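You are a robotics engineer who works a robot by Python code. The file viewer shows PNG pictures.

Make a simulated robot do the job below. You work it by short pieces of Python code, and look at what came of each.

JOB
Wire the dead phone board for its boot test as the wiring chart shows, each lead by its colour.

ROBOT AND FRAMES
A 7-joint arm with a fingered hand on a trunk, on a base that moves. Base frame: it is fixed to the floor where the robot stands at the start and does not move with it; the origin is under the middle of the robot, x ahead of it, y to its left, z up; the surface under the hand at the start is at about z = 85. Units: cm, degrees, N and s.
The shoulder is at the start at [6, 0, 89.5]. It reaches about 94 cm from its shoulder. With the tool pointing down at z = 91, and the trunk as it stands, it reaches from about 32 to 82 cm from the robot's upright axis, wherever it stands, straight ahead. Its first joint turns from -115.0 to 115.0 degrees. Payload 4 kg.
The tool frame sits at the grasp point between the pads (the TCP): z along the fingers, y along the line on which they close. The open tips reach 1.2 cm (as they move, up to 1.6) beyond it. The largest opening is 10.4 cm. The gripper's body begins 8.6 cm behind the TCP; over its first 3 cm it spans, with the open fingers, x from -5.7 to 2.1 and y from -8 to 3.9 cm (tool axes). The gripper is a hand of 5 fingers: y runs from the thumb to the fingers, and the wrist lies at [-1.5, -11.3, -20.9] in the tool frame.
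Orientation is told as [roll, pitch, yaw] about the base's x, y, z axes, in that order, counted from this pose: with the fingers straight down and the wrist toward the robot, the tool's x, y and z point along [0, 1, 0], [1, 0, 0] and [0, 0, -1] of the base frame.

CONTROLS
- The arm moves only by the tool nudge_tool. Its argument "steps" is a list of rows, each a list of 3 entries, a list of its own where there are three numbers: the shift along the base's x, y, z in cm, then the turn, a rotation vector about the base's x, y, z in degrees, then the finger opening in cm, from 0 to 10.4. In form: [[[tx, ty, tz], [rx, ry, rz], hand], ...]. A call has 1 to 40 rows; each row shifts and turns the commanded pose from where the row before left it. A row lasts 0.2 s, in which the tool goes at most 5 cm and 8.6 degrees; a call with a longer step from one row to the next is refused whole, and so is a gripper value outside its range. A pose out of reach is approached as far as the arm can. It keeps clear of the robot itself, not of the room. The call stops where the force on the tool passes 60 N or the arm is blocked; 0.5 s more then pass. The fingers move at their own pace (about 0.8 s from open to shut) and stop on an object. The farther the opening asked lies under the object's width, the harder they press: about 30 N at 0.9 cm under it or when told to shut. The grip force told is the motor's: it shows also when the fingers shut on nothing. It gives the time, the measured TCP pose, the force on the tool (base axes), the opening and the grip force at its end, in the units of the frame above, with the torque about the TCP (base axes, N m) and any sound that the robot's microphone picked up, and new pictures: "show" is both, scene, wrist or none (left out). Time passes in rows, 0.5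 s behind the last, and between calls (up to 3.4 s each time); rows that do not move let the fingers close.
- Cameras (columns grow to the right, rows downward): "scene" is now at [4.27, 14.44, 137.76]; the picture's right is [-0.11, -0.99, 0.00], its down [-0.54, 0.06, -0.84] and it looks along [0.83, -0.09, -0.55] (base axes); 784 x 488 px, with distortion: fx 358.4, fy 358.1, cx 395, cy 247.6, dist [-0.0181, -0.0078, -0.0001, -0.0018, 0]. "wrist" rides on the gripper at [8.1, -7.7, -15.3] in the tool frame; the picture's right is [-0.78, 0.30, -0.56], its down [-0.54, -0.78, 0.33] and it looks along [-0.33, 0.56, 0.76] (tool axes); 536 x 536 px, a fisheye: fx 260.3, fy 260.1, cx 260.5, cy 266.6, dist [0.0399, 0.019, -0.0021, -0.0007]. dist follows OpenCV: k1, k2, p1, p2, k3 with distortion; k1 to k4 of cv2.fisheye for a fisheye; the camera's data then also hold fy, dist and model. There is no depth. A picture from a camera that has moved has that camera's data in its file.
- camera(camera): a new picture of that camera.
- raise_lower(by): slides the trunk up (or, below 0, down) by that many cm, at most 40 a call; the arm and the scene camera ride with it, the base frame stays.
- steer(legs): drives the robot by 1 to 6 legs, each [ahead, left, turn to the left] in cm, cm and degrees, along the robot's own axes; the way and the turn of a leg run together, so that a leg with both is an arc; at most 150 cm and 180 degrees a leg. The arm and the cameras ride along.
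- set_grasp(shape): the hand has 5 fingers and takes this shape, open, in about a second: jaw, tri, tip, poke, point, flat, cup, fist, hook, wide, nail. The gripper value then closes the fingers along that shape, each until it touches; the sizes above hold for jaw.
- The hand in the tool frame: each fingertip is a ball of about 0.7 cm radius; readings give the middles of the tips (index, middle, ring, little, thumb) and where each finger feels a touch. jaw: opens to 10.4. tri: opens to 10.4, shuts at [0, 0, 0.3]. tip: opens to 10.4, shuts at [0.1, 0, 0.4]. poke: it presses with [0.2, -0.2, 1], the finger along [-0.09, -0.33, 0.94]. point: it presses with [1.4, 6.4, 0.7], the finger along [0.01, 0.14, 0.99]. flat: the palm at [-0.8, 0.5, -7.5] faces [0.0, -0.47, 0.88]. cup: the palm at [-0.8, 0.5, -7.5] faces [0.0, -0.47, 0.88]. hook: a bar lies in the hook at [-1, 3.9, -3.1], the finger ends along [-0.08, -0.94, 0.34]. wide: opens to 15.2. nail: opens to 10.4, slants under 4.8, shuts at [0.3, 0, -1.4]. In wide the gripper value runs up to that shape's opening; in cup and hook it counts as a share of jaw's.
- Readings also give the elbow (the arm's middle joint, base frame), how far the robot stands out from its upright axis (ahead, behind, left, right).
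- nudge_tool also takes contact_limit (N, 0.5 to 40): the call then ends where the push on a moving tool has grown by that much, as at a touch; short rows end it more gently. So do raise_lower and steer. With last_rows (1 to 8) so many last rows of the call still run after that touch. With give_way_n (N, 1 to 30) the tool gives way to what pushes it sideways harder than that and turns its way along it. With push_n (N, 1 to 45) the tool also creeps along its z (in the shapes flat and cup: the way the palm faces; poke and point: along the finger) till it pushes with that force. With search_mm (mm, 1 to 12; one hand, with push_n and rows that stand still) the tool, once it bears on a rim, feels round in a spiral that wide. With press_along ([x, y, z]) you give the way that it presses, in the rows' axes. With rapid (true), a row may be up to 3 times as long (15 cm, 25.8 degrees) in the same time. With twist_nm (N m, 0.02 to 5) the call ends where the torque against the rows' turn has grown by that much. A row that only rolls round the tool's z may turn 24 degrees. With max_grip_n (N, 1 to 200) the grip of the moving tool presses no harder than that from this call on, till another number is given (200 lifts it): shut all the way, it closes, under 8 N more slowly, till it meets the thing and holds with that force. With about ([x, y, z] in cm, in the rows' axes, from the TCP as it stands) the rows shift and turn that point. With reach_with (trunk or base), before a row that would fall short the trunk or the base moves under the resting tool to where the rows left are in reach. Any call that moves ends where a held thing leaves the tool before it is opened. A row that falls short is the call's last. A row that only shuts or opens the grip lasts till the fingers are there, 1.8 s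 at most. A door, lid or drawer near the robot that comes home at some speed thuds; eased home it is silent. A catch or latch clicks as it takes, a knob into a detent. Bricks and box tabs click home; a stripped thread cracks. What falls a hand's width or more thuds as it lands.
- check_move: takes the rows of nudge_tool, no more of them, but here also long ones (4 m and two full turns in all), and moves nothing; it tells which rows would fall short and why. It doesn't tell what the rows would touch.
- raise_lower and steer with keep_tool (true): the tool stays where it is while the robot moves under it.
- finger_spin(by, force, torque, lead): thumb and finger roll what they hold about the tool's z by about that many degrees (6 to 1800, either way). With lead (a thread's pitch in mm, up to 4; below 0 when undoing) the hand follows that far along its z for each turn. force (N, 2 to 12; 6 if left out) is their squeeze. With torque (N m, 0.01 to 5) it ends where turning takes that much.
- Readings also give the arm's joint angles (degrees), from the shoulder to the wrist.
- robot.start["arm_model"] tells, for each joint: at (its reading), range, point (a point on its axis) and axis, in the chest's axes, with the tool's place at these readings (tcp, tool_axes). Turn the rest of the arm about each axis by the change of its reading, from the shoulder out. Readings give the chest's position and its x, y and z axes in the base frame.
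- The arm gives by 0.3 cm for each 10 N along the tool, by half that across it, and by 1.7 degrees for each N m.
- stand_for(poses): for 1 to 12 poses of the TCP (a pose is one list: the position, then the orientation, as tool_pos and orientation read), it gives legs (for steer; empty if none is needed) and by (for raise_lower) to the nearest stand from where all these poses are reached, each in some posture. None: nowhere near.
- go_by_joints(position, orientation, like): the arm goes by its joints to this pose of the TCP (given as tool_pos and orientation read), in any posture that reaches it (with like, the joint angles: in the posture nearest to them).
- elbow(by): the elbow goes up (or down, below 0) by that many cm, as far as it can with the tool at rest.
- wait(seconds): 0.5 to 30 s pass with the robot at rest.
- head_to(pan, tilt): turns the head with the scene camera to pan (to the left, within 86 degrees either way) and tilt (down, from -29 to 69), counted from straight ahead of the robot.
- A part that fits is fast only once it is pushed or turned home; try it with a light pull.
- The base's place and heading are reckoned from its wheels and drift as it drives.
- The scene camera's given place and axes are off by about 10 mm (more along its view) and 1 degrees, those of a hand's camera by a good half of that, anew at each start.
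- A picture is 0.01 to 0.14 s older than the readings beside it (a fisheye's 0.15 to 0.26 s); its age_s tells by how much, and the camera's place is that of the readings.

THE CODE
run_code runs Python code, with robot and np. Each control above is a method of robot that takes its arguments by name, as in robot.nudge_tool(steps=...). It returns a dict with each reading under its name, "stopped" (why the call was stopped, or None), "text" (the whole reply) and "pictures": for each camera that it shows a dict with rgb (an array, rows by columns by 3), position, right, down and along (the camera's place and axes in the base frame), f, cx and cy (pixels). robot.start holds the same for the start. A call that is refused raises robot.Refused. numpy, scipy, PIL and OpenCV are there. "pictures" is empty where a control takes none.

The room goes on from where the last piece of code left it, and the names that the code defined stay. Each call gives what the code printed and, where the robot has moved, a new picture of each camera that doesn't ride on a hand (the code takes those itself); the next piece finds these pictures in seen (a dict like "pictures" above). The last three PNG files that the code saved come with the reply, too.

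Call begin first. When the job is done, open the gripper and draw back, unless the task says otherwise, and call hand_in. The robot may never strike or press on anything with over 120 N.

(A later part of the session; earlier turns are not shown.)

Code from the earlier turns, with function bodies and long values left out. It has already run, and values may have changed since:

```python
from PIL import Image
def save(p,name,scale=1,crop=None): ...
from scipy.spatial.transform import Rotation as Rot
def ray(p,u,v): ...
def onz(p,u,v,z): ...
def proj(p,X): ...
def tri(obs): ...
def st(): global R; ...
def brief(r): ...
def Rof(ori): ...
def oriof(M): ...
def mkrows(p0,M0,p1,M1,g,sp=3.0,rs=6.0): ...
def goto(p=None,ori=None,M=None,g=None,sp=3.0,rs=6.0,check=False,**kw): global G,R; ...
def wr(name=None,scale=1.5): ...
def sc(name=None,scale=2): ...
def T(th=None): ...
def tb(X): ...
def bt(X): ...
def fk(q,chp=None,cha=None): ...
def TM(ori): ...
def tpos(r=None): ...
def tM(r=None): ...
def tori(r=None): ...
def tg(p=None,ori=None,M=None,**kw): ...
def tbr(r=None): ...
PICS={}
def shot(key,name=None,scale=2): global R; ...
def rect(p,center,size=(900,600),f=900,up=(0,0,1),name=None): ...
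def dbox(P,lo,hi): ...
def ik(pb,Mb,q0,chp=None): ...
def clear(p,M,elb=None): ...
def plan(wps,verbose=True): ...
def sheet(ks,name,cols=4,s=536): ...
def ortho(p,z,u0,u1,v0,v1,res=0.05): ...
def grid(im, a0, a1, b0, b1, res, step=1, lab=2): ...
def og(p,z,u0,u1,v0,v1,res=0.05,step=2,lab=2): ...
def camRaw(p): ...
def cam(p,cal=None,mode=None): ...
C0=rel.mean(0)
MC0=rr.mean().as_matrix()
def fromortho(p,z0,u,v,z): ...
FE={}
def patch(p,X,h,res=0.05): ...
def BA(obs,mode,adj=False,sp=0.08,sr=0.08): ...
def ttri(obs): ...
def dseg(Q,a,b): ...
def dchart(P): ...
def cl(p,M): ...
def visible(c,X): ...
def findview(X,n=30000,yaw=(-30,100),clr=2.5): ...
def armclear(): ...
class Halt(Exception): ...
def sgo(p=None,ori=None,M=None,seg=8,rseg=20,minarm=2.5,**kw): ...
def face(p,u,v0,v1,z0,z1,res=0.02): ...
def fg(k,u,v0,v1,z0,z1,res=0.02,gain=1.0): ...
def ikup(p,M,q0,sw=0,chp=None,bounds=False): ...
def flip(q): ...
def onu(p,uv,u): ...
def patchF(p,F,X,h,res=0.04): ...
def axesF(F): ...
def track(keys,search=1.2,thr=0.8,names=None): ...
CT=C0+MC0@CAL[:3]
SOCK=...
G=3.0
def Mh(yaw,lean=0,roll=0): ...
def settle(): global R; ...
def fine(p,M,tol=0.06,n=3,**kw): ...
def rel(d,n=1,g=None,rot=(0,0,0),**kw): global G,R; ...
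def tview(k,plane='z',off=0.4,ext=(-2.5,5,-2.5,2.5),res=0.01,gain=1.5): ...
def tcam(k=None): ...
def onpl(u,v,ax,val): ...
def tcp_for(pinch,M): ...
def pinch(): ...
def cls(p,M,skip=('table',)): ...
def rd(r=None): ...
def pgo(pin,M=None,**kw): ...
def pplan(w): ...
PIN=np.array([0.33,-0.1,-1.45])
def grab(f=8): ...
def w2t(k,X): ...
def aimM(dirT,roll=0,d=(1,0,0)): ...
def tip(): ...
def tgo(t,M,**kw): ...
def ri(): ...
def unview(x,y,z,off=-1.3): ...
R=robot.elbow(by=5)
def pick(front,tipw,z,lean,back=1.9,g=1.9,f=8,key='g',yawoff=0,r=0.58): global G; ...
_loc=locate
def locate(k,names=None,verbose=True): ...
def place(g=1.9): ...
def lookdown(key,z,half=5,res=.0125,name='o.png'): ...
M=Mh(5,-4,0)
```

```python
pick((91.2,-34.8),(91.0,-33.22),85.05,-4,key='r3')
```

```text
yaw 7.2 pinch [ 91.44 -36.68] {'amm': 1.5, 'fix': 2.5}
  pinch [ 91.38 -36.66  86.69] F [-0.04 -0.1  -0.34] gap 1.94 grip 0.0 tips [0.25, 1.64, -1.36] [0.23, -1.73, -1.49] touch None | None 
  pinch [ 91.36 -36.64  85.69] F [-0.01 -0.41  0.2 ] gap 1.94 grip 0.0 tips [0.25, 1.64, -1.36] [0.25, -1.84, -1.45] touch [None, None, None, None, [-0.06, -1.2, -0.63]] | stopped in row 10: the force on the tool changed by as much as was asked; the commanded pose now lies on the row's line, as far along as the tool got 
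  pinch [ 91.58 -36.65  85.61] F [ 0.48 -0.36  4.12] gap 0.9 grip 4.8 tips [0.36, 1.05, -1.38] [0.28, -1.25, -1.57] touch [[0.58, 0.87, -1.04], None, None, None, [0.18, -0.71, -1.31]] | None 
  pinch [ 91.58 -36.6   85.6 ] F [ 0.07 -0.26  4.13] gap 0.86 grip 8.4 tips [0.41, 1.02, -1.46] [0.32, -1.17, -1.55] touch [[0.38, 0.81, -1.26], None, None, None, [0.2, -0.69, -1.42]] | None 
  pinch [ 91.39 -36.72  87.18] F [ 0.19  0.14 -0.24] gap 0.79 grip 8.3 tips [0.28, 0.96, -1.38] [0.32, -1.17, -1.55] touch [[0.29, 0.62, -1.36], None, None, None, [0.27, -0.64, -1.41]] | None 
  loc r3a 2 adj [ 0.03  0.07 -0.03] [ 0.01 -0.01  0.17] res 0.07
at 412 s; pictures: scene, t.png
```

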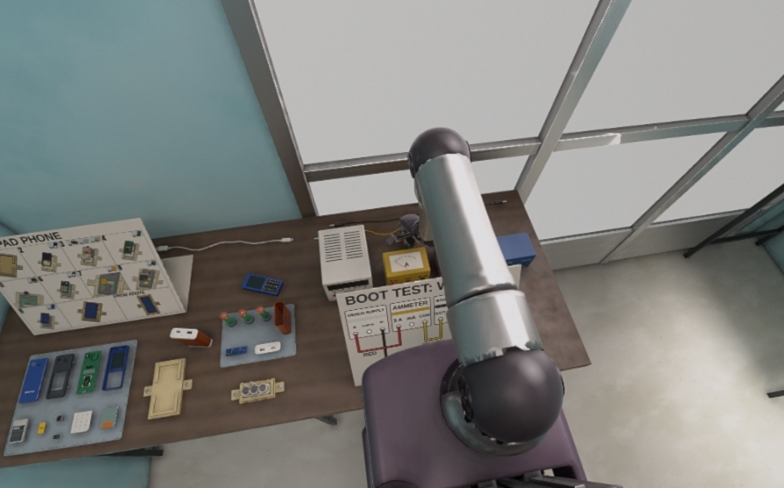

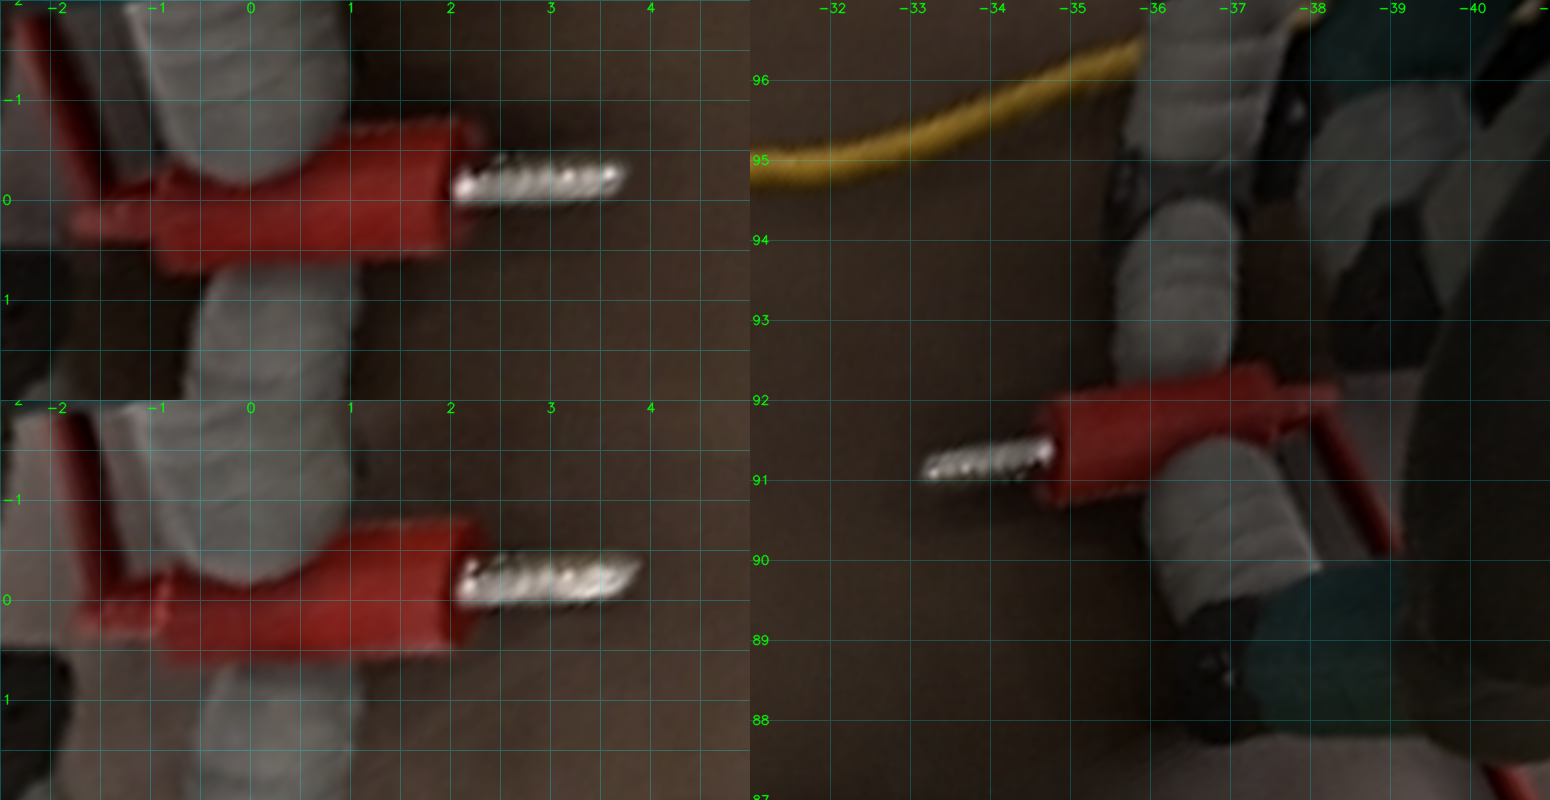

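```python
tipT=unview(3.8,-0.24,-1.06); rearT=unview(-0.8,0.05,-1.38); dirT=(tipT-rearT)/np.linalg.norm(tipT-rearT); print(tipT,dirT)
S=np.array(SOCK['plus']); M=aimM(dirT,8); print(oriof(M),cls(S-[.4,0,0]-M@tipT,M),cls(S+[1.9,0,0]-M@tipT,M))
w=[([90,-40,97],Mh(0,-4,5)),([85,-42,108],Mh(-20,-2,10)),([77,-38,112],Mh(-60,0,10)),([73,-24,108],Mh(-90,0,10)),(S+[-4,0,10],M),(S+[-4,0,0],M)]
res=pplan(w)
for i in range(3):
    pgo(*w[i],sp=1.5,rs=5,seg=12,rseg=30); tbr()
shot('r4','w1.png'); rd()
```

```text
[ 3.71 -0.11 -1.06] [ 1.   -0.03  0.07]
[  4.33  -7.94 -91.57] {'sup': 2.6, 'pb': 3.1} {'sup': 0.3, 'pb': 3.1}
[ 90.23 -40.23  95.54] [ 4. -5.  0.] clear (1.3, 'amm') ikerr 0.0 q [ -2.  73. -11.  99. -20. -36.  24.]
[ 85.24 -42.38 106.58] [  2. -10. -20.] clear (5.8, 'amm') ikerr 0.0 q [-15.  56. -19. 120.   8. -38.  22.]
[ 76.89 -38.47 110.59] [  0. -10. -60.] clear (7.1, 'chart') ikerr 0.0 q [-42.  49. -22. 123. 102. -32. -18.]
[ 72.67 -24.35 106.59] [ -0. -10. -90.] clear (1.5, 'chart') ikerr 0.0 q [-43.  58.  -2.  99. 143. -63. -20.]
[ 71.07 -13.9   97.71] [  4.  -8. -92.] clear (-0.4, 'chart') ikerr 0.0 q [-52.  75.   2.  81. 147. -66. -11.]
[ 71.07 -13.9   87.71] [  4.  -8. -92.] clear (2.8, 'chart') ikerr 0.0 q [-52.  90.   1.  67. 147. -64. -10.]
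pos [ 90.46 -40.17  95.73] ori [ 3.9 -4.8  0.1] F [ 0.3 -0.4  0.1] gap 0.79 grip 7.9 q [-1.4, 72.4, -9.9, 98.7, -20.5, -35.5, 23.9] elb [ 71.85 -37.28 149.96] chz 139.15 stop None
pos [ 85.61 -42.43 106.58] ori [  1.9  -9.9 -20.2] F [-0.16  0.15  0.2 ] gap 0.79 grip 8.4 q [-13.6, 54.0, -17.4, 120.2, 8.3, -36.7, 20.2] elb [ 66.04 -31.41 159.03] chz 138.52 stop None
pos [ 77.11 -38.27 110.34] ori [  0.   -9.9 -59.8] F [-0.45  0.96 -0.1 ] gap 0.77 grip 7.9 q [-50.3, 50.9, -31.8, 123.5, 109.7, -24.2, -23.3] elb [ 56.06 -17.24 160.83] chz 138.63 stop None
  pinch [ 77.21 -37.78 111.79] F [ 0.09  0.08 -0.31] gap 0.77 grip 8.0 tips [0.35, 0.96, -1.36] [0.35, -1.15, -1.49] touch [[0.28, 0.46, -1.42], None, None, None, [0.29, -0.65, -1.4]] | None
at 423 s; pictures: scene, w1.png
```

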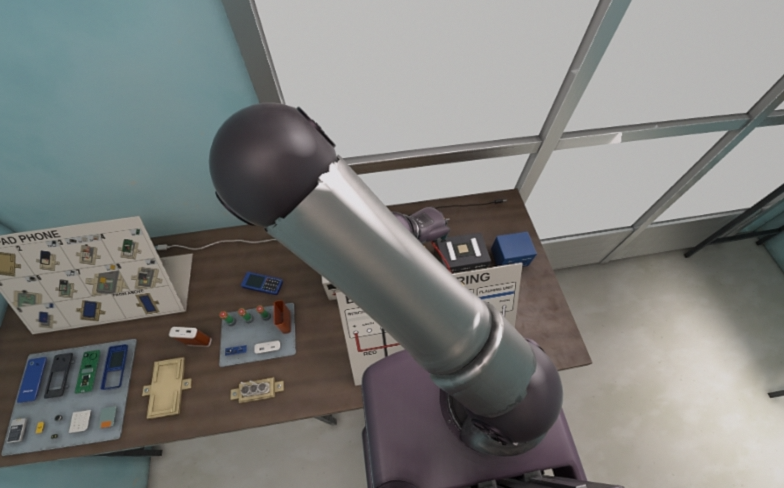

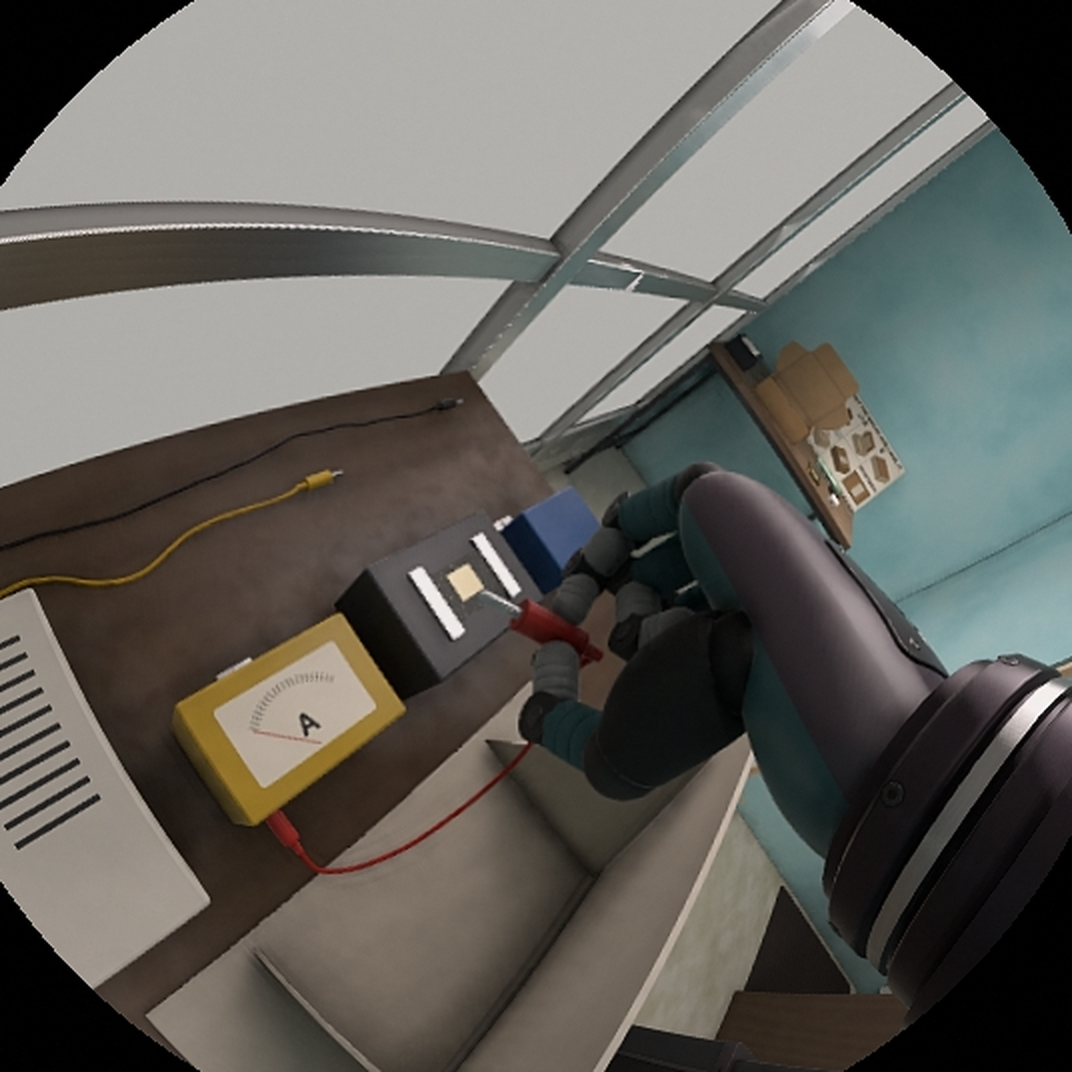

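```python
w=[([76.5,-24,108],Mh(-85,0,5)),([75.5,-11,103],Mh(-90,-2,8)),([71.3,-11,98.5],M),([71.3,-13.6,96],M)]
res=pplan(w+[(S+[-4,0,0],M)])
if min(r[0] for r in res)>1.4:
    for p,m in w: pgo(p,m,sp=1.5,rs=5,seg=15,rseg=30,contact_limit=3)
    shot('r5','w1.png'); ri(); tbr(); print(armclear())
    Image.fromarray(np.hstack([tview(k,off=-1.3,ext=(-2.5,5,-2,2),gain=1.2) for k in('r3b','r5')])).save('t.png')
```

```text
[ 76.19 -24.25 106.56] [  0.  -5. -85.] clear (5.1, 'chart') ikerr 0.0 q [-45.  57.  -9.  99. 146. -55. -30.]
[ 75.22 -11.3  101.57] [  2.  -8. -90.] clear (3.5, 'chart') ikerr 0.0 q [-53.  72.  -4.  74. 154. -72. -23.]
[ 71.07 -11.3   97.06] [  4.  -8. -92.] clear (3.3, 'sup') ikerr 0.0 q [-57.  76.  -4.  76. 155. -67. -15.]
[ 71.07 -13.9   94.56] [  4.  -8. -92.] clear (2.7, 'chart') ikerr 0.0 q [-56.  79.  -5.  78. 154. -63. -14.]
[ 71.07 -13.9   87.71] [  4.  -8. -92.] clear (2.8, 'table') ikerr 0.0 q [-56.  89.  -5.  69. 154. -62. -13.]
  tip-S [-0.74 -0.29  6.77] F [-0.21  0.02 -0.24] gap 0.76 grip 7.7 touch [[0.34, 0.48, -1.29], None, None, None, [0.3, -0.72, -1.44]] | None []
pos [ 70.93 -14.09  94.61] ori [  4.4  -8.1 -91.5] F [ 0.44  0.81 -0.6 ] gap 0.76 grip 7.7 q [-46.4, 78.3, 8.3, 79.3, 138.9, -67.0, -5.3] elb [ 62.54 -12.98 145.52] chz 138.6 stop None
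(11.3, 'chart')
at 441 s; pictures: scene, w1.png, t.png
```

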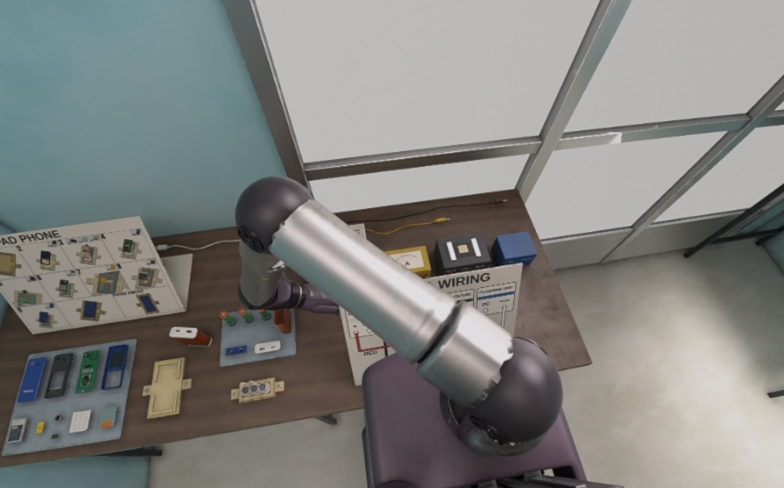

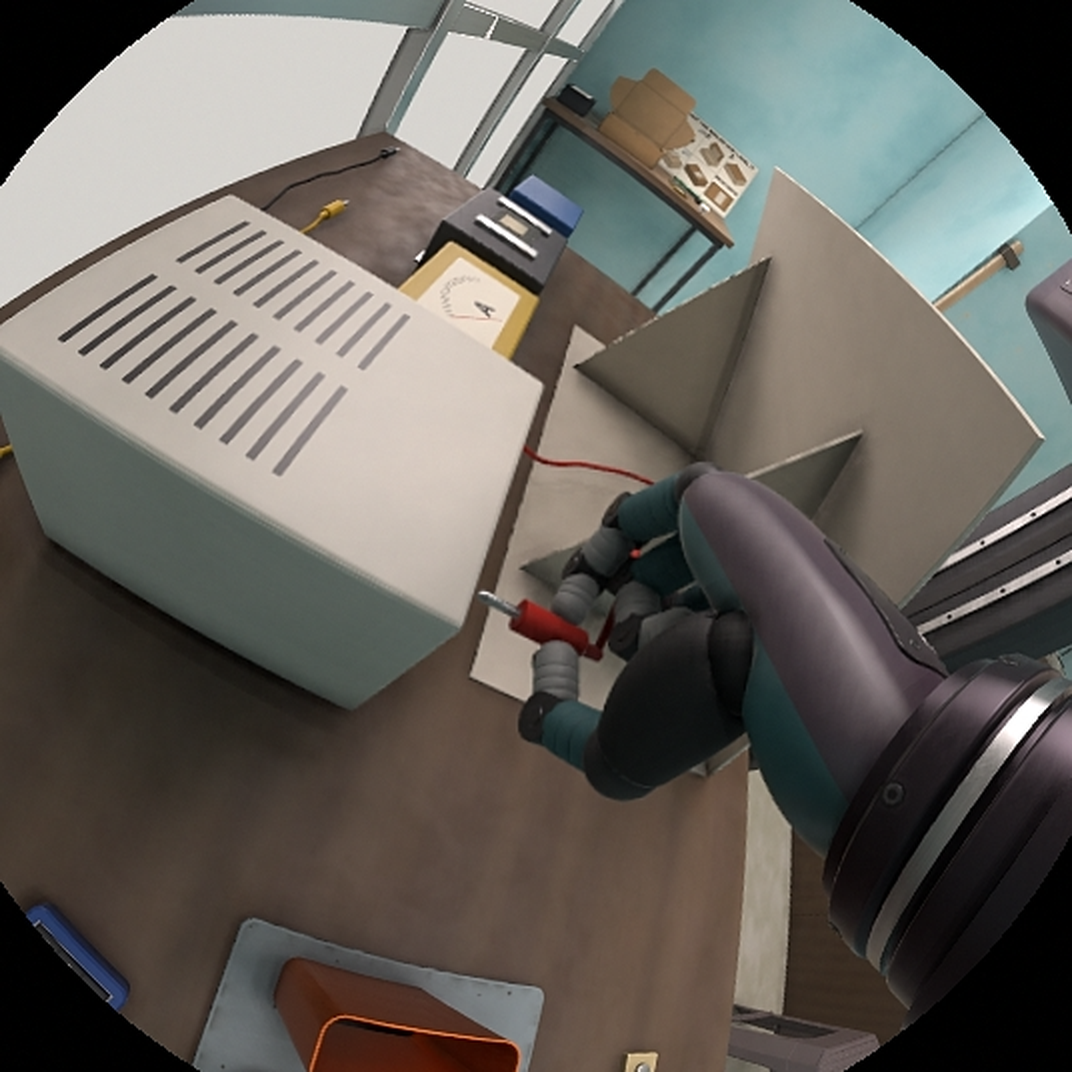

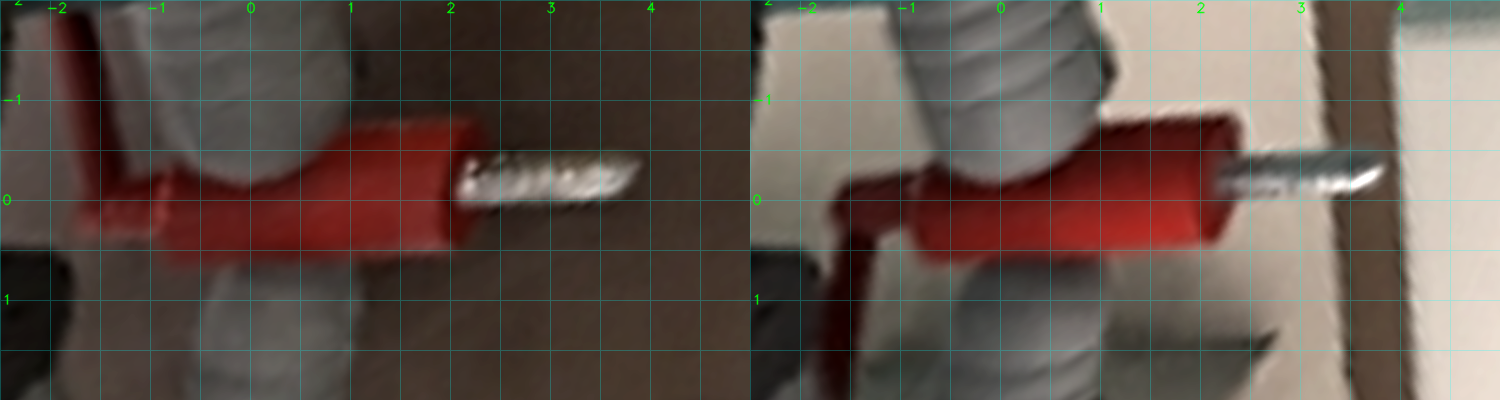

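```python
def approach(M,key,stand=.35):
    tg(S+[-.6,0,0]-M@tipT,M=M,sp=1.2,contact_limit=3)
    if R['stopped']: raise Halt('touch on the way down')
    shot(key); pt,Mt=locate(key); ev=pt+Mt@tipT-S; er=tip()-S; print('  vis',ev,'read',er)
    e=(ev+er)/2; rel([-stand-e[0],-e[1],-e[2]],1); settle(); ri()
def probe(d=.95):
    rel([d,0,0],12,contact_limit=2.5); ri(); rel([0,0,0],2); ri()
tipT=unview(3.8,-0.3,-1.06); rearT=unview(-0.8,0.05,-1.38); dirT=(tipT-rearT)/np.linalg.norm(tipT-rearT)
M=aimM(dirT,8)
approach(M,'r6'); probe()
```

```text
loc r6 2 adj [0.04 0.15 0.11] [-0.08 -0.01 -0.02] res 0.15
  vis [-0.37  0.2  -0.05] read [-0.42  0.14  0.04]
  tip-S [-0.38 -0.17 -0.18] F [-0.37 -0.27  0.03] gap 0.76 grip 8.0 touch [[0.34, 0.55, -1.24], None, None, None, [0.31, -0.74, -1.43]] | None []
  tip-S [ 0.12 -0.1  -0.04] F [-1.76 -0.32  0.  ] gap 0.76 grip 8.2 touch [[0.33, 0.49, -1.33], None, None, None, [0.23, -0.71, -1.42]] | stopped in row 8: the force on the tool changed by as much as was asked; the commanded pose now lies on the row's line, as far along as the tool got []
  tip-S [ 0.12 -0.1  -0.03] F [-1.13 -0.33  0.37] gap 0.76 grip 8.0 touch [[0.29, 0.43, -1.38], None, None, None, [0.21, -0.69, -1.4]] | None []
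at 449 s; pictures: scene
```

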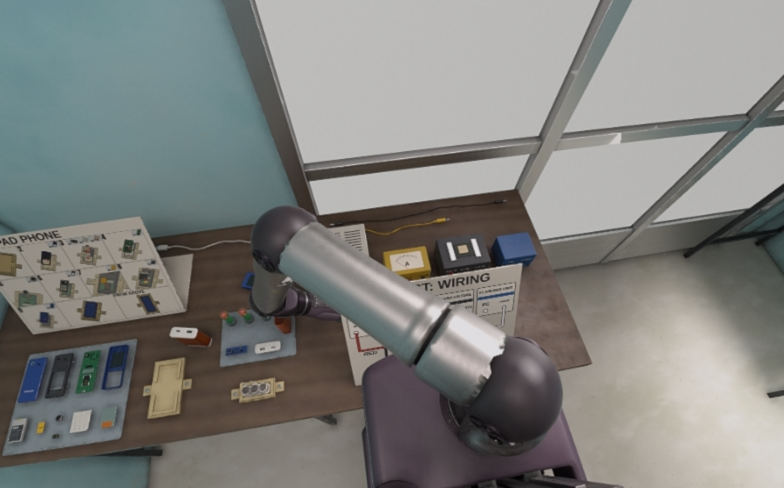

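```python
rel([0.15,0,0],2,max_grip_n=12); rel([0,0,0],5); ri()
rel([0.15,0,0],2); rel([0,0,0],5); ri()
shot('r7'); pt,Mt=locate('r7'); print(pt+Mt@tipT-S)
save(PICS['r7'],'w1.png',2)
```

```text
tip-S [-0.01 -0.23  0.14] F [-3.42 -0.57  0.02] gap 0.57 grip 12.2 touch [[0.48, 0.47, -1.21], None, None, None, [0.23, -0.68, -1.36]] | None []
  tip-S [ 0.13 -0.27 -0.08] F [-5.77 -1.22  0.29] gap 0.57 grip 11.9 touch [[0.44, 0.49, -1.16], None, None, None, [0.2, -0.61, -1.25]] | None []
  loc r7 2 adj [0.05 0.11 0.14] [-0.08 -0.01 -0.03] res 0.13
[ 0.09 -0.01 -0.07]
at 453 s; pictures: scene, w1.png
```

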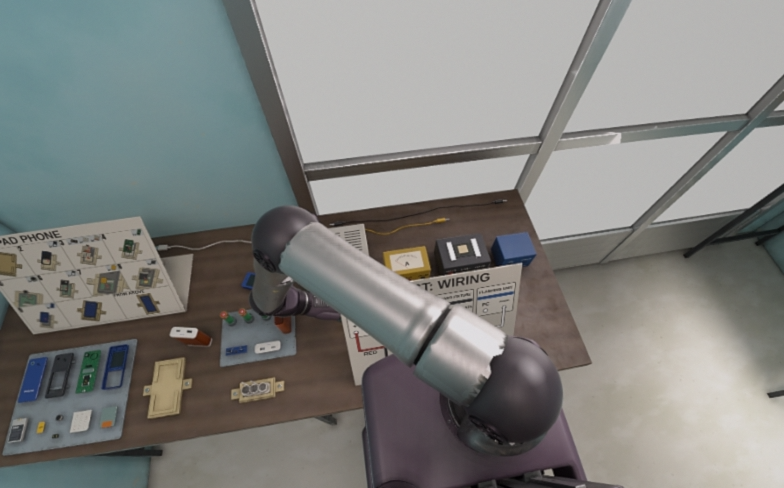

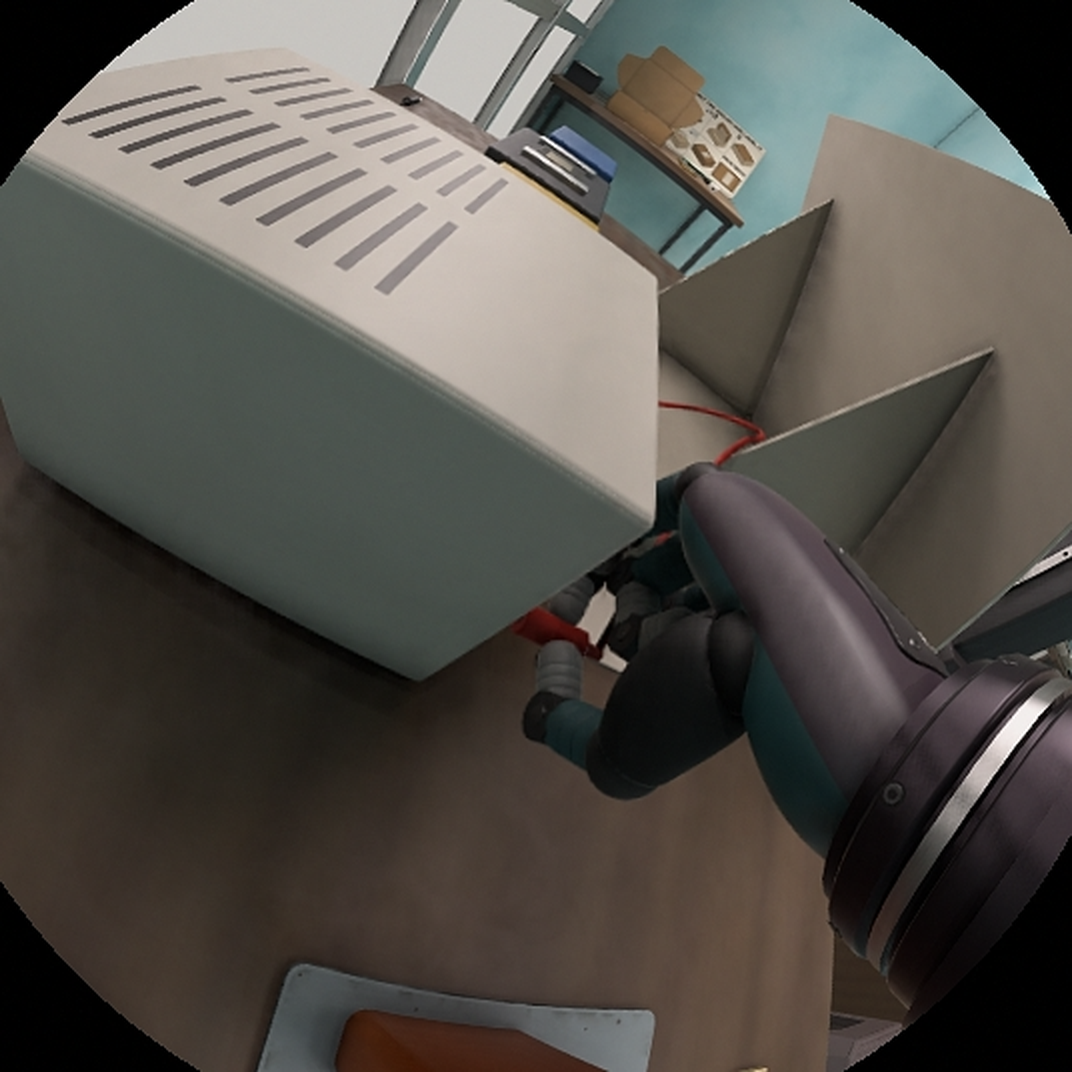

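```python
rel([-0.9,0,0],3,max_grip_n=8); shot('r8'); ri()
rel([0,0,6],4); shot('r9'); ri()
Image.fromarray(np.vstack([np.hstack([tview(k,off=-1.3,ext=(-2.5,5,-2,2),gain=1.4) for k in ks]) for ks in (('r5','r6'),('r7','r8'),('r9','r3a'))])).save('t.png')
```

```text
tip-S [-0.63 -0.06 -0.17] F [ 0.08 -0.03 -0.09] gap 0.56 grip 8.2 touch [[0.43, 0.53, -1.19], None, None, None, [0.28, -0.57, -1.33]] | None []
  tip-S [-0.59 -0.06  6.06] F [ 0.28  0.04 -0.6 ] gap 0.56 grip 7.6 touch [[0.27, 0.53, -1.21], None, None, None, [0.21, -0.58, -1.25]] | None []
at 456 s; pictures: scene, t.png
```

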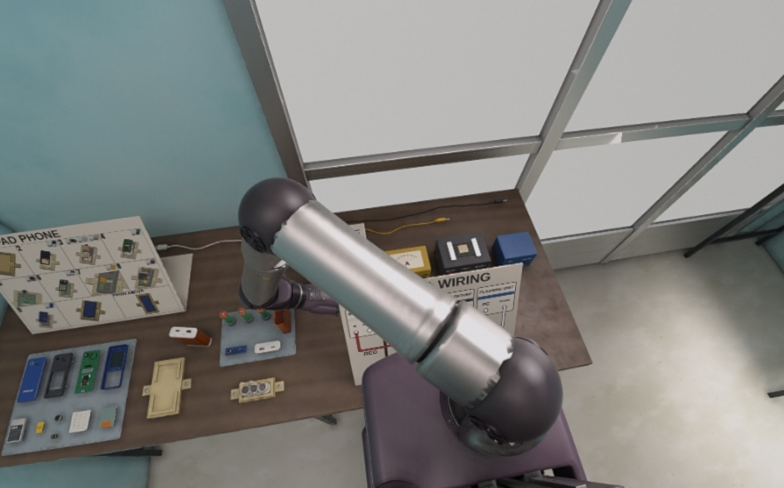

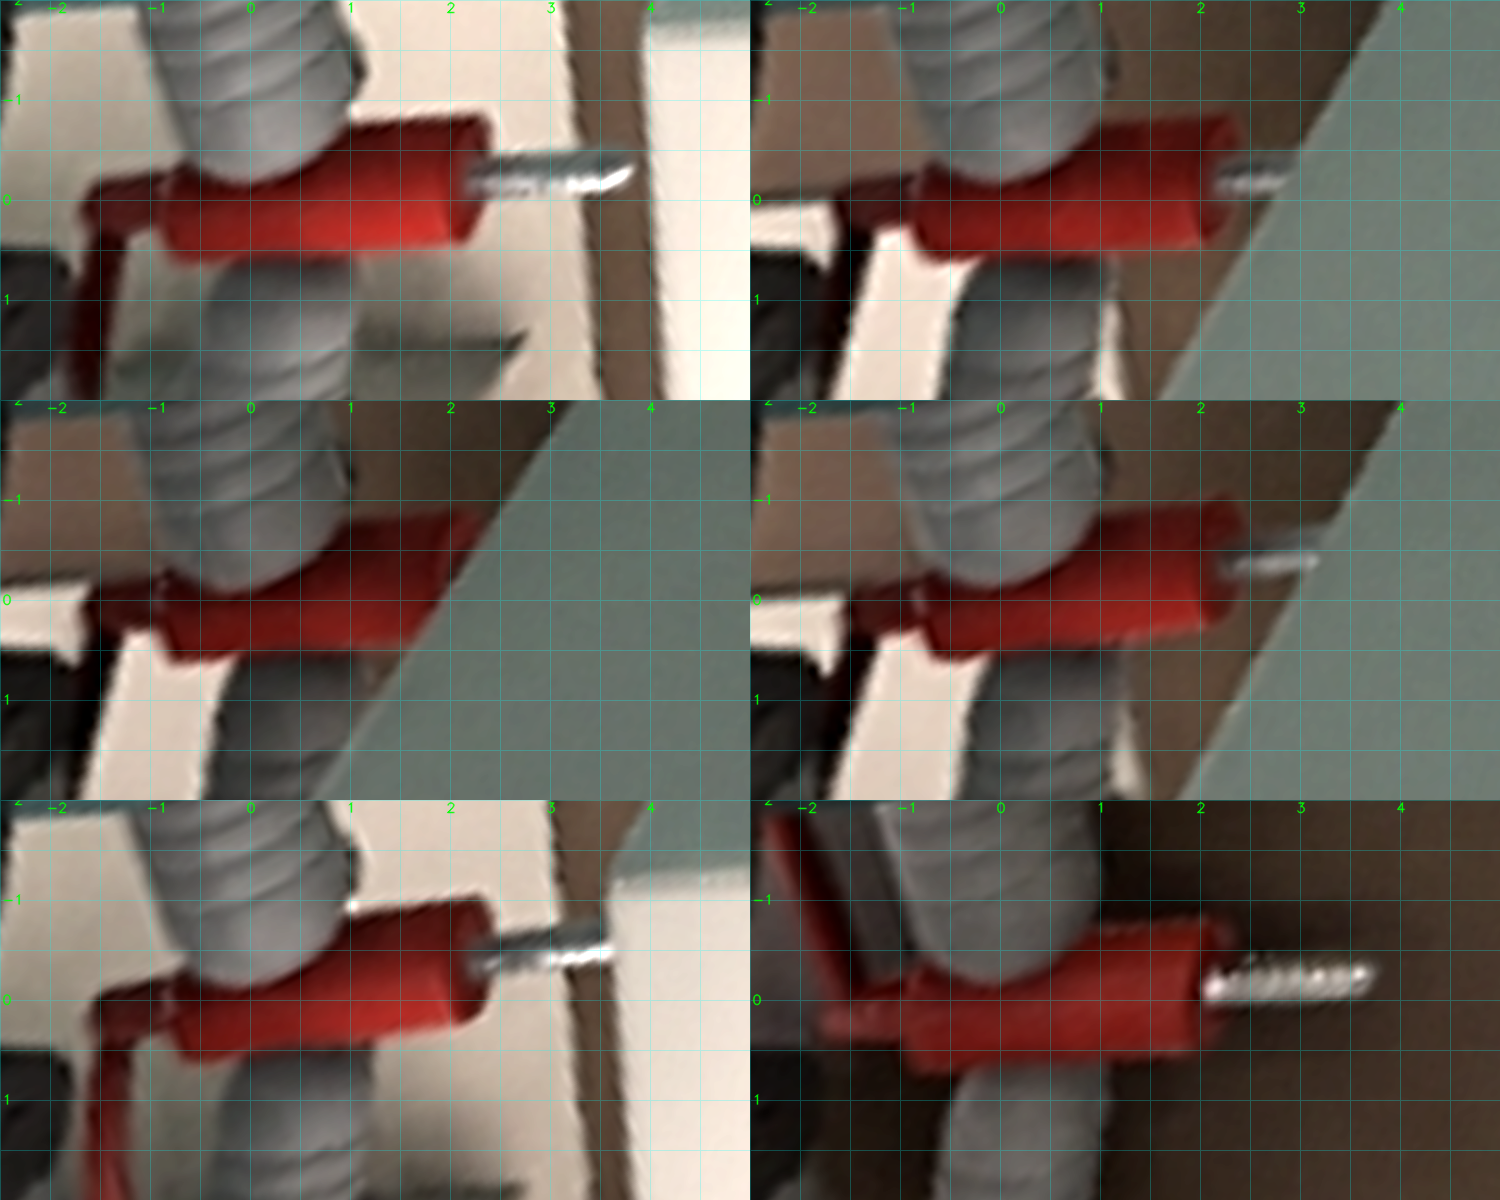

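```python
locate('e18'); print(w2t('e18',[83.6,-33.42,93.73]),w2t('e18',[79.4,-34.7,93.73]))
locate('r3a'); print(w2t('r3a',[91.1,-33.15,85.6]),w2t('r3a',[91.85,-37.5,85.6]))
for n,(u,v) in {'v4':(90.1,-12.9),'v5':(90.1,-22.8),'v6':(90.1,-17.85),'v7':(86,-17.85),'v8':(86,-12.9),'v9':(86,-22.8)}.items(): FE[n]=dict(X=np.array([u,v,97.43]),h=1.2,ref='b2')
keys=[k for k in PICS if k[0] in 'abcd']+['e0','e1','e4','e5','e7','e9','e16','e20','e21','f0','f1','r4','r5','r6','r9']
for k in keys: PICS[k].setdefault('adj',np.zeros(6))
nm=[n for n in FE if n not in('redL','redR','yelR')]
for it in range(2):
    obs=track(keys,.36,0.8,nm)
    c,Xs,ad=BA(obs,'cam',True,0.08,0.1); CAL=c
    for n in Xs: FE[n]['X']=Xs[n]
    for k in ad: PICS[k]['adj']=ad[k]
for n in ['plus','earth','minus','5A','COM','BATT','GND','DATA','PHONE','A','d1','v1','v2','v4','v5','cb','flBR']: print(n,FE[n]['X'],sum(o[0]==n for o in obs))
CTn=C0+MC0@CAL[:3]; print(CTn,CT)
print({k:sum(o[1]==k for o in obs) for k in keys[-10:]})
```

```text
loc e18 6 adj [ 0.11 -0.05 -0.07] [ 0.11 -0.03 -0.08] res 0.22
[ 3.55 -0.64 -1.56] [-0.72  0.22 -1.04]
  loc r3a 2 adj [ 0.03  0.07 -0.03] [ 0.01 -0.01  0.17] res 0.07
[ 3.69 -0.2  -1.17] [-0.71 -0.04 -1.49]
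cam True n 455 median px 0.09 p90 0.22 cal [-0.71 -0.67 -0.74 -0.07 -0.49 -0.25] sd [0.06 0.03 0.06 0.04 0.04 0.05]
cam True n 460 median px 0.09 p90 0.22 cal [-0.72 -0.67 -0.74 -0.07 -0.49 -0.25] sd [0.06 0.03 0.06 0.04 0.04 0.05]
plus [ 75.34 -13.66  89.05] 2
earth [ 75.3  -17.88  89.09] 2
minus [ 75.26 -22.08  89.15] 3
5A [ 76.42 -30.6   88.64] 4
COM [ 76.41 -38.95  88.64] 4
BATT [ 76.4  -47.22  88.67] 3
GND [ 76.35 -51.5   88.89] 1
DATA [ 76.38 -55.9   88.66] 2
PHONE [ 76.4  -70.15  88.64] 4
A [ 79.5  -34.8   93.08] 28
d1 [ 83.07 -30.37  93.08] 28
v1 [ 81.86 -22.75  97.35] 22
v2 [ 82.   -12.95  97.38] 13
v4 [ 90.08 -12.95  97.38] 13
v5 [ 90.08 -22.83  97.38] 22
cb [ 70.08 -57.96  85.15] 19
flBR [ 84.35 -72.54  92.39] 6
[  9.29  -7.72 -15.58] [  9.31  -7.75 -15.67]
{'e9': 18, 'e16': 11, 'e20': 9, 'e21': 10, 'f0': 14, 'f1': 7, 'r4': 11, 'r5': 16, 'r6': 8, 'r9': 16}
at 456 s; pictures: none, as the robot has not moved
```

```python
CT=CTn; MCT=MC0@Rot.from_rotvec(np.radians(CAL[3:])).as_matrix()
SOCK=dict(plus=(75.3,-13.66,89.09),minus=(75.28,-22.08,89.11),A5=(76.41,-30.6,88.65),COM=(76.41,-38.95,88.65),BATT=(76.4,-47.22,88.66),GND=(76.4,-51.48,88.66),DATA=(76.39,-55.91,88.66),PHONE=(76.39,-70.16,88.64))
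S=np.array(SOCK['plus'])
tipT=unview(3.83,-0.62,-1.06); rearT=unview(-0.75,0.02,-1.33); dirT=(tipT-rearT)/np.linalg.norm(tipT-rearT); print(tipT,dirT)
M=aimM(dirT,10); print(cls(S+[1.9,0,0]-M@tipT,M))
NK=[0]
def vis(tag='v'):
    NK[0]+=1; k=f'{tag}{NK[0]}'; shot(k); pt,Mt=locate(k,verbose=False); return pt+Mt@tipT-S,k
def pecks(offs,stand=.35,lim=1.6,deep=.38):
    for o in offs:
        e,k=vis(); rel([-stand-e[0],o[0]-e[1],o[1]-e[2]],1)
        rel([stand+.6,0,0],12,contact_limit=lim); st_=R['stopped']
        e,k=vis(); print('peck',o,'vis',e,'read',tip()-S,'F',tb(R['wrist_force']),'stop',bool(st_),k)
        if e[0]>deep: return True
        rel([-stand-e[0]-.05,0,0],2)
    return False
tg(S+[-.6,0,0]-M@tipT,M=M,sp=1.2,contact_limit=3)
ok=pecks([(0,0),(.13,.2),(-.13,-.2)]); print(ok)
ks=list(PICS)[-6:]
Image.fromarray(np.vstack([np.hstack([tview(k,off=-1.3,ext=(-2.5,5,-2,2),gain=1.4) for k in ks[i:i+2]]) for i in (0,2,4)])).save('t.png')
```

```text
[ 3.74 -0.5  -1.06] [ 0.99 -0.11  0.06]
{'sup': 0.3, 'pb': 2.7}
peck (0, 0) vis [ 0.08  0.04 -0.07] read [ 0.05 -0.08 -0.05] F [-1.32 -0.24  0.5 ] stop True v2
peck (0.13, 0.2) vis [0.09 0.09 0.1 ] read [ 0.09 -0.09  0.12] F [-0.67  0.19 -0.8 ] stop True v4
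peck (-0.13, -0.2) vis [ 0.08 -0.2  -0.24] read [ 0.2  -0.28 -0.23] F [-0.11 -1.11  0.1 ] stop True v6
False
at 473 s; pictures: scene, t.png
```

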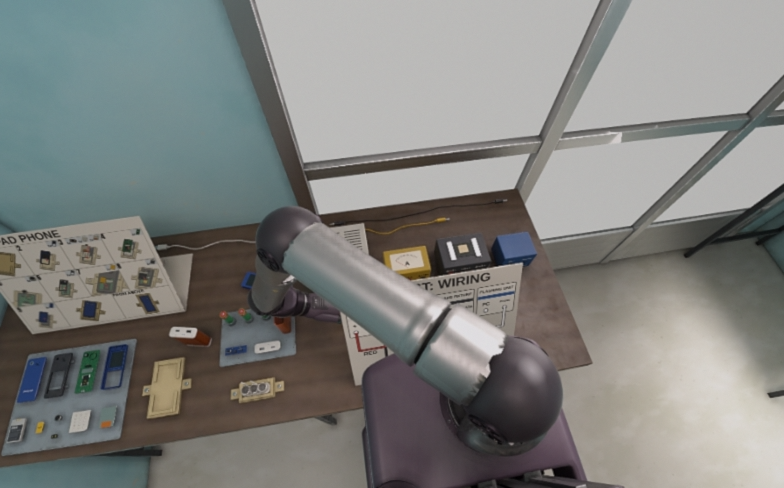

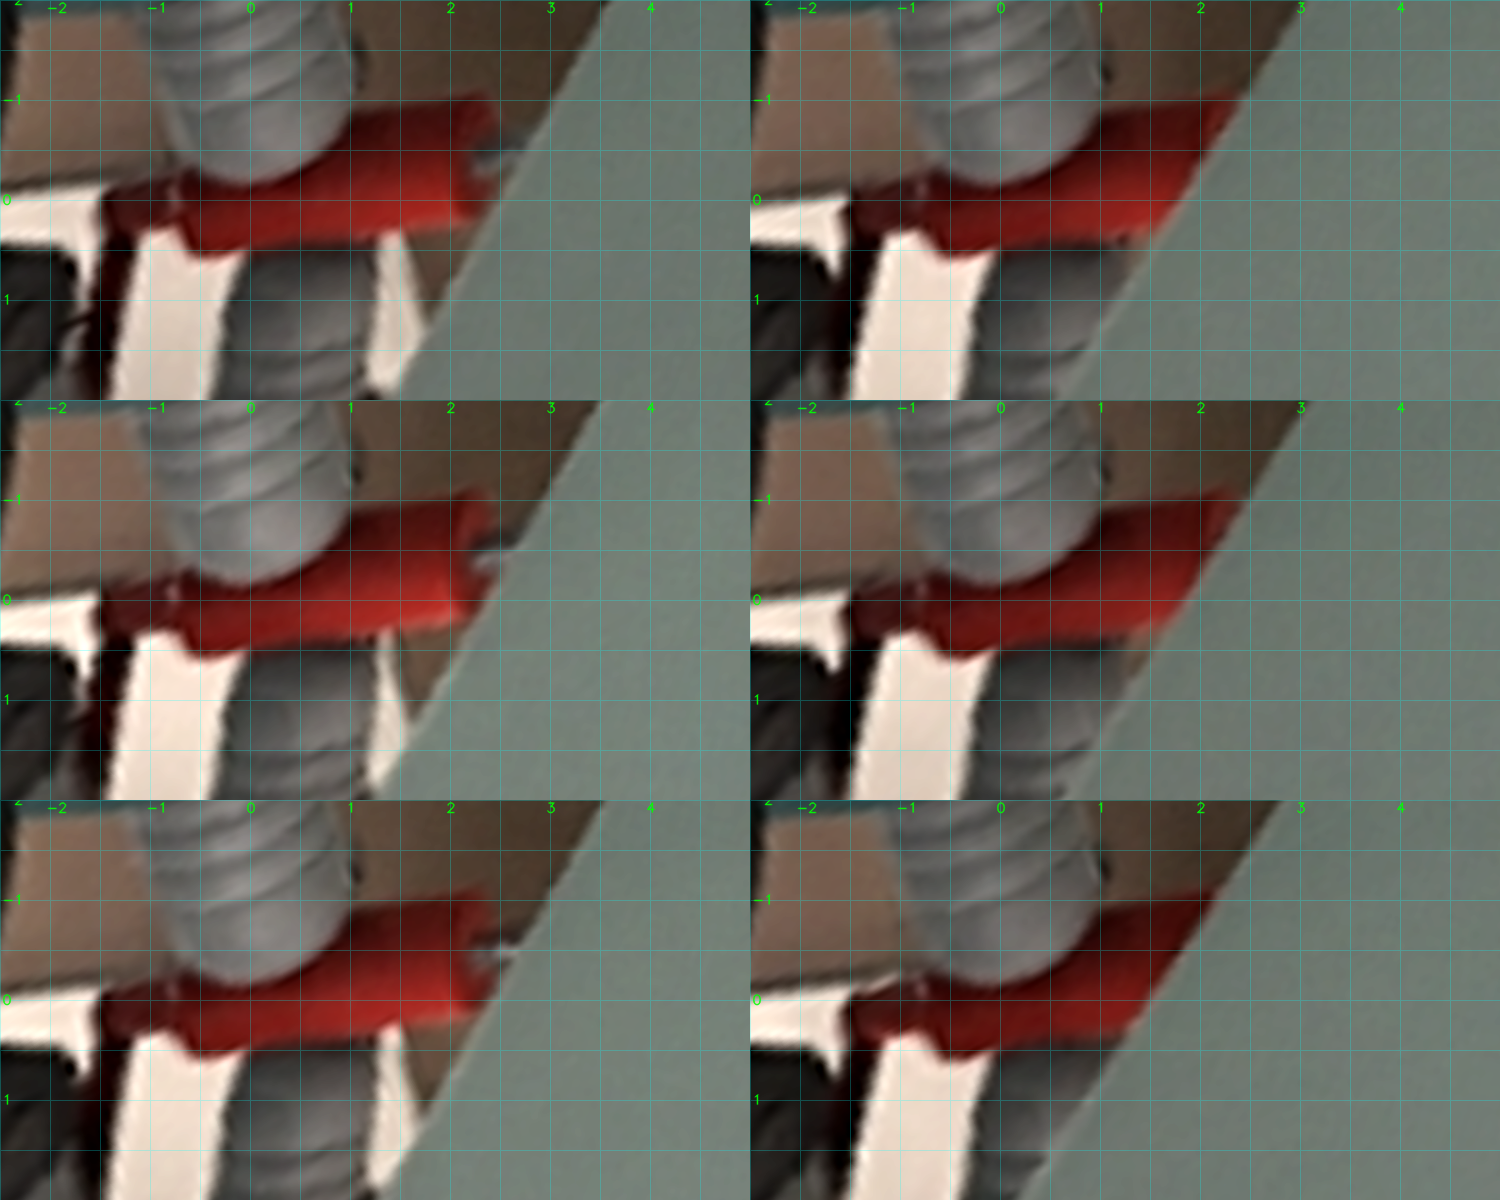

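```python
rel([-0.4,0,0],1); rel([0,0,10.5],7,contact_limit=3); ri()
M=Mh(-98,-4,0)
print(cls(tcp_for([81,-16.5,98.15],M),M))
pgo([81,-16.5,99.6],M,sp=1.5,contact_limit=3,seg=15); rd()
place(1.7); lookdown('r10',97.98); save(PICS['r10'],'w1.png',2)
```

```text
tip-S [-0.98 -0.31 10.31] F [-0.22 -0.04  0.2 ] gap 0.56 grip 8.0 touch [[0.35, 0.51, -1.2], None, None, None, [0.23, -0.57, -1.29]] | None []
{'sup': 0.0}
  pinch [ 81.27 -16.52  99.41] F [-0.78 -0.19  0.2 ] gap 0.56 grip 8.0 tips [0.44, 0.86, -1.26] [0.25, -1.07, -1.52] touch [[0.28, 0.56, -1.21], None, None, None, [0.24, -0.57, -1.28]] | None 
  pinch [ 81.11 -16.42  98.37] F [-0.1   0.03 -0.6 ] gap 0.56 grip 8.3 tips [0.44, 0.86, -1.26] [0.25, -1.07, -1.52] touch [[0.27, 0.49, -1.07], None, None, None, [0.25, -0.59, -1.3]] | stopped in row 10: the force on the tool changed by as much as was asked; the commanded pose now lies on the row's line, as far along as the tool got 
  pinch [ 81.2  -16.43  98.43] F [-0.06 -0.07  0.37] gap 1.71 grip 0.0 tips [0.25, 1.63, -1.37] [0.26, -1.63, -1.44] touch None | None 
  loc r10 16 adj [-0.06 -0.09 -0.01] [ 0.06  0.02 -0.13] res 0.1
at 489 s; pictures: scene, o.png, w1.png
```

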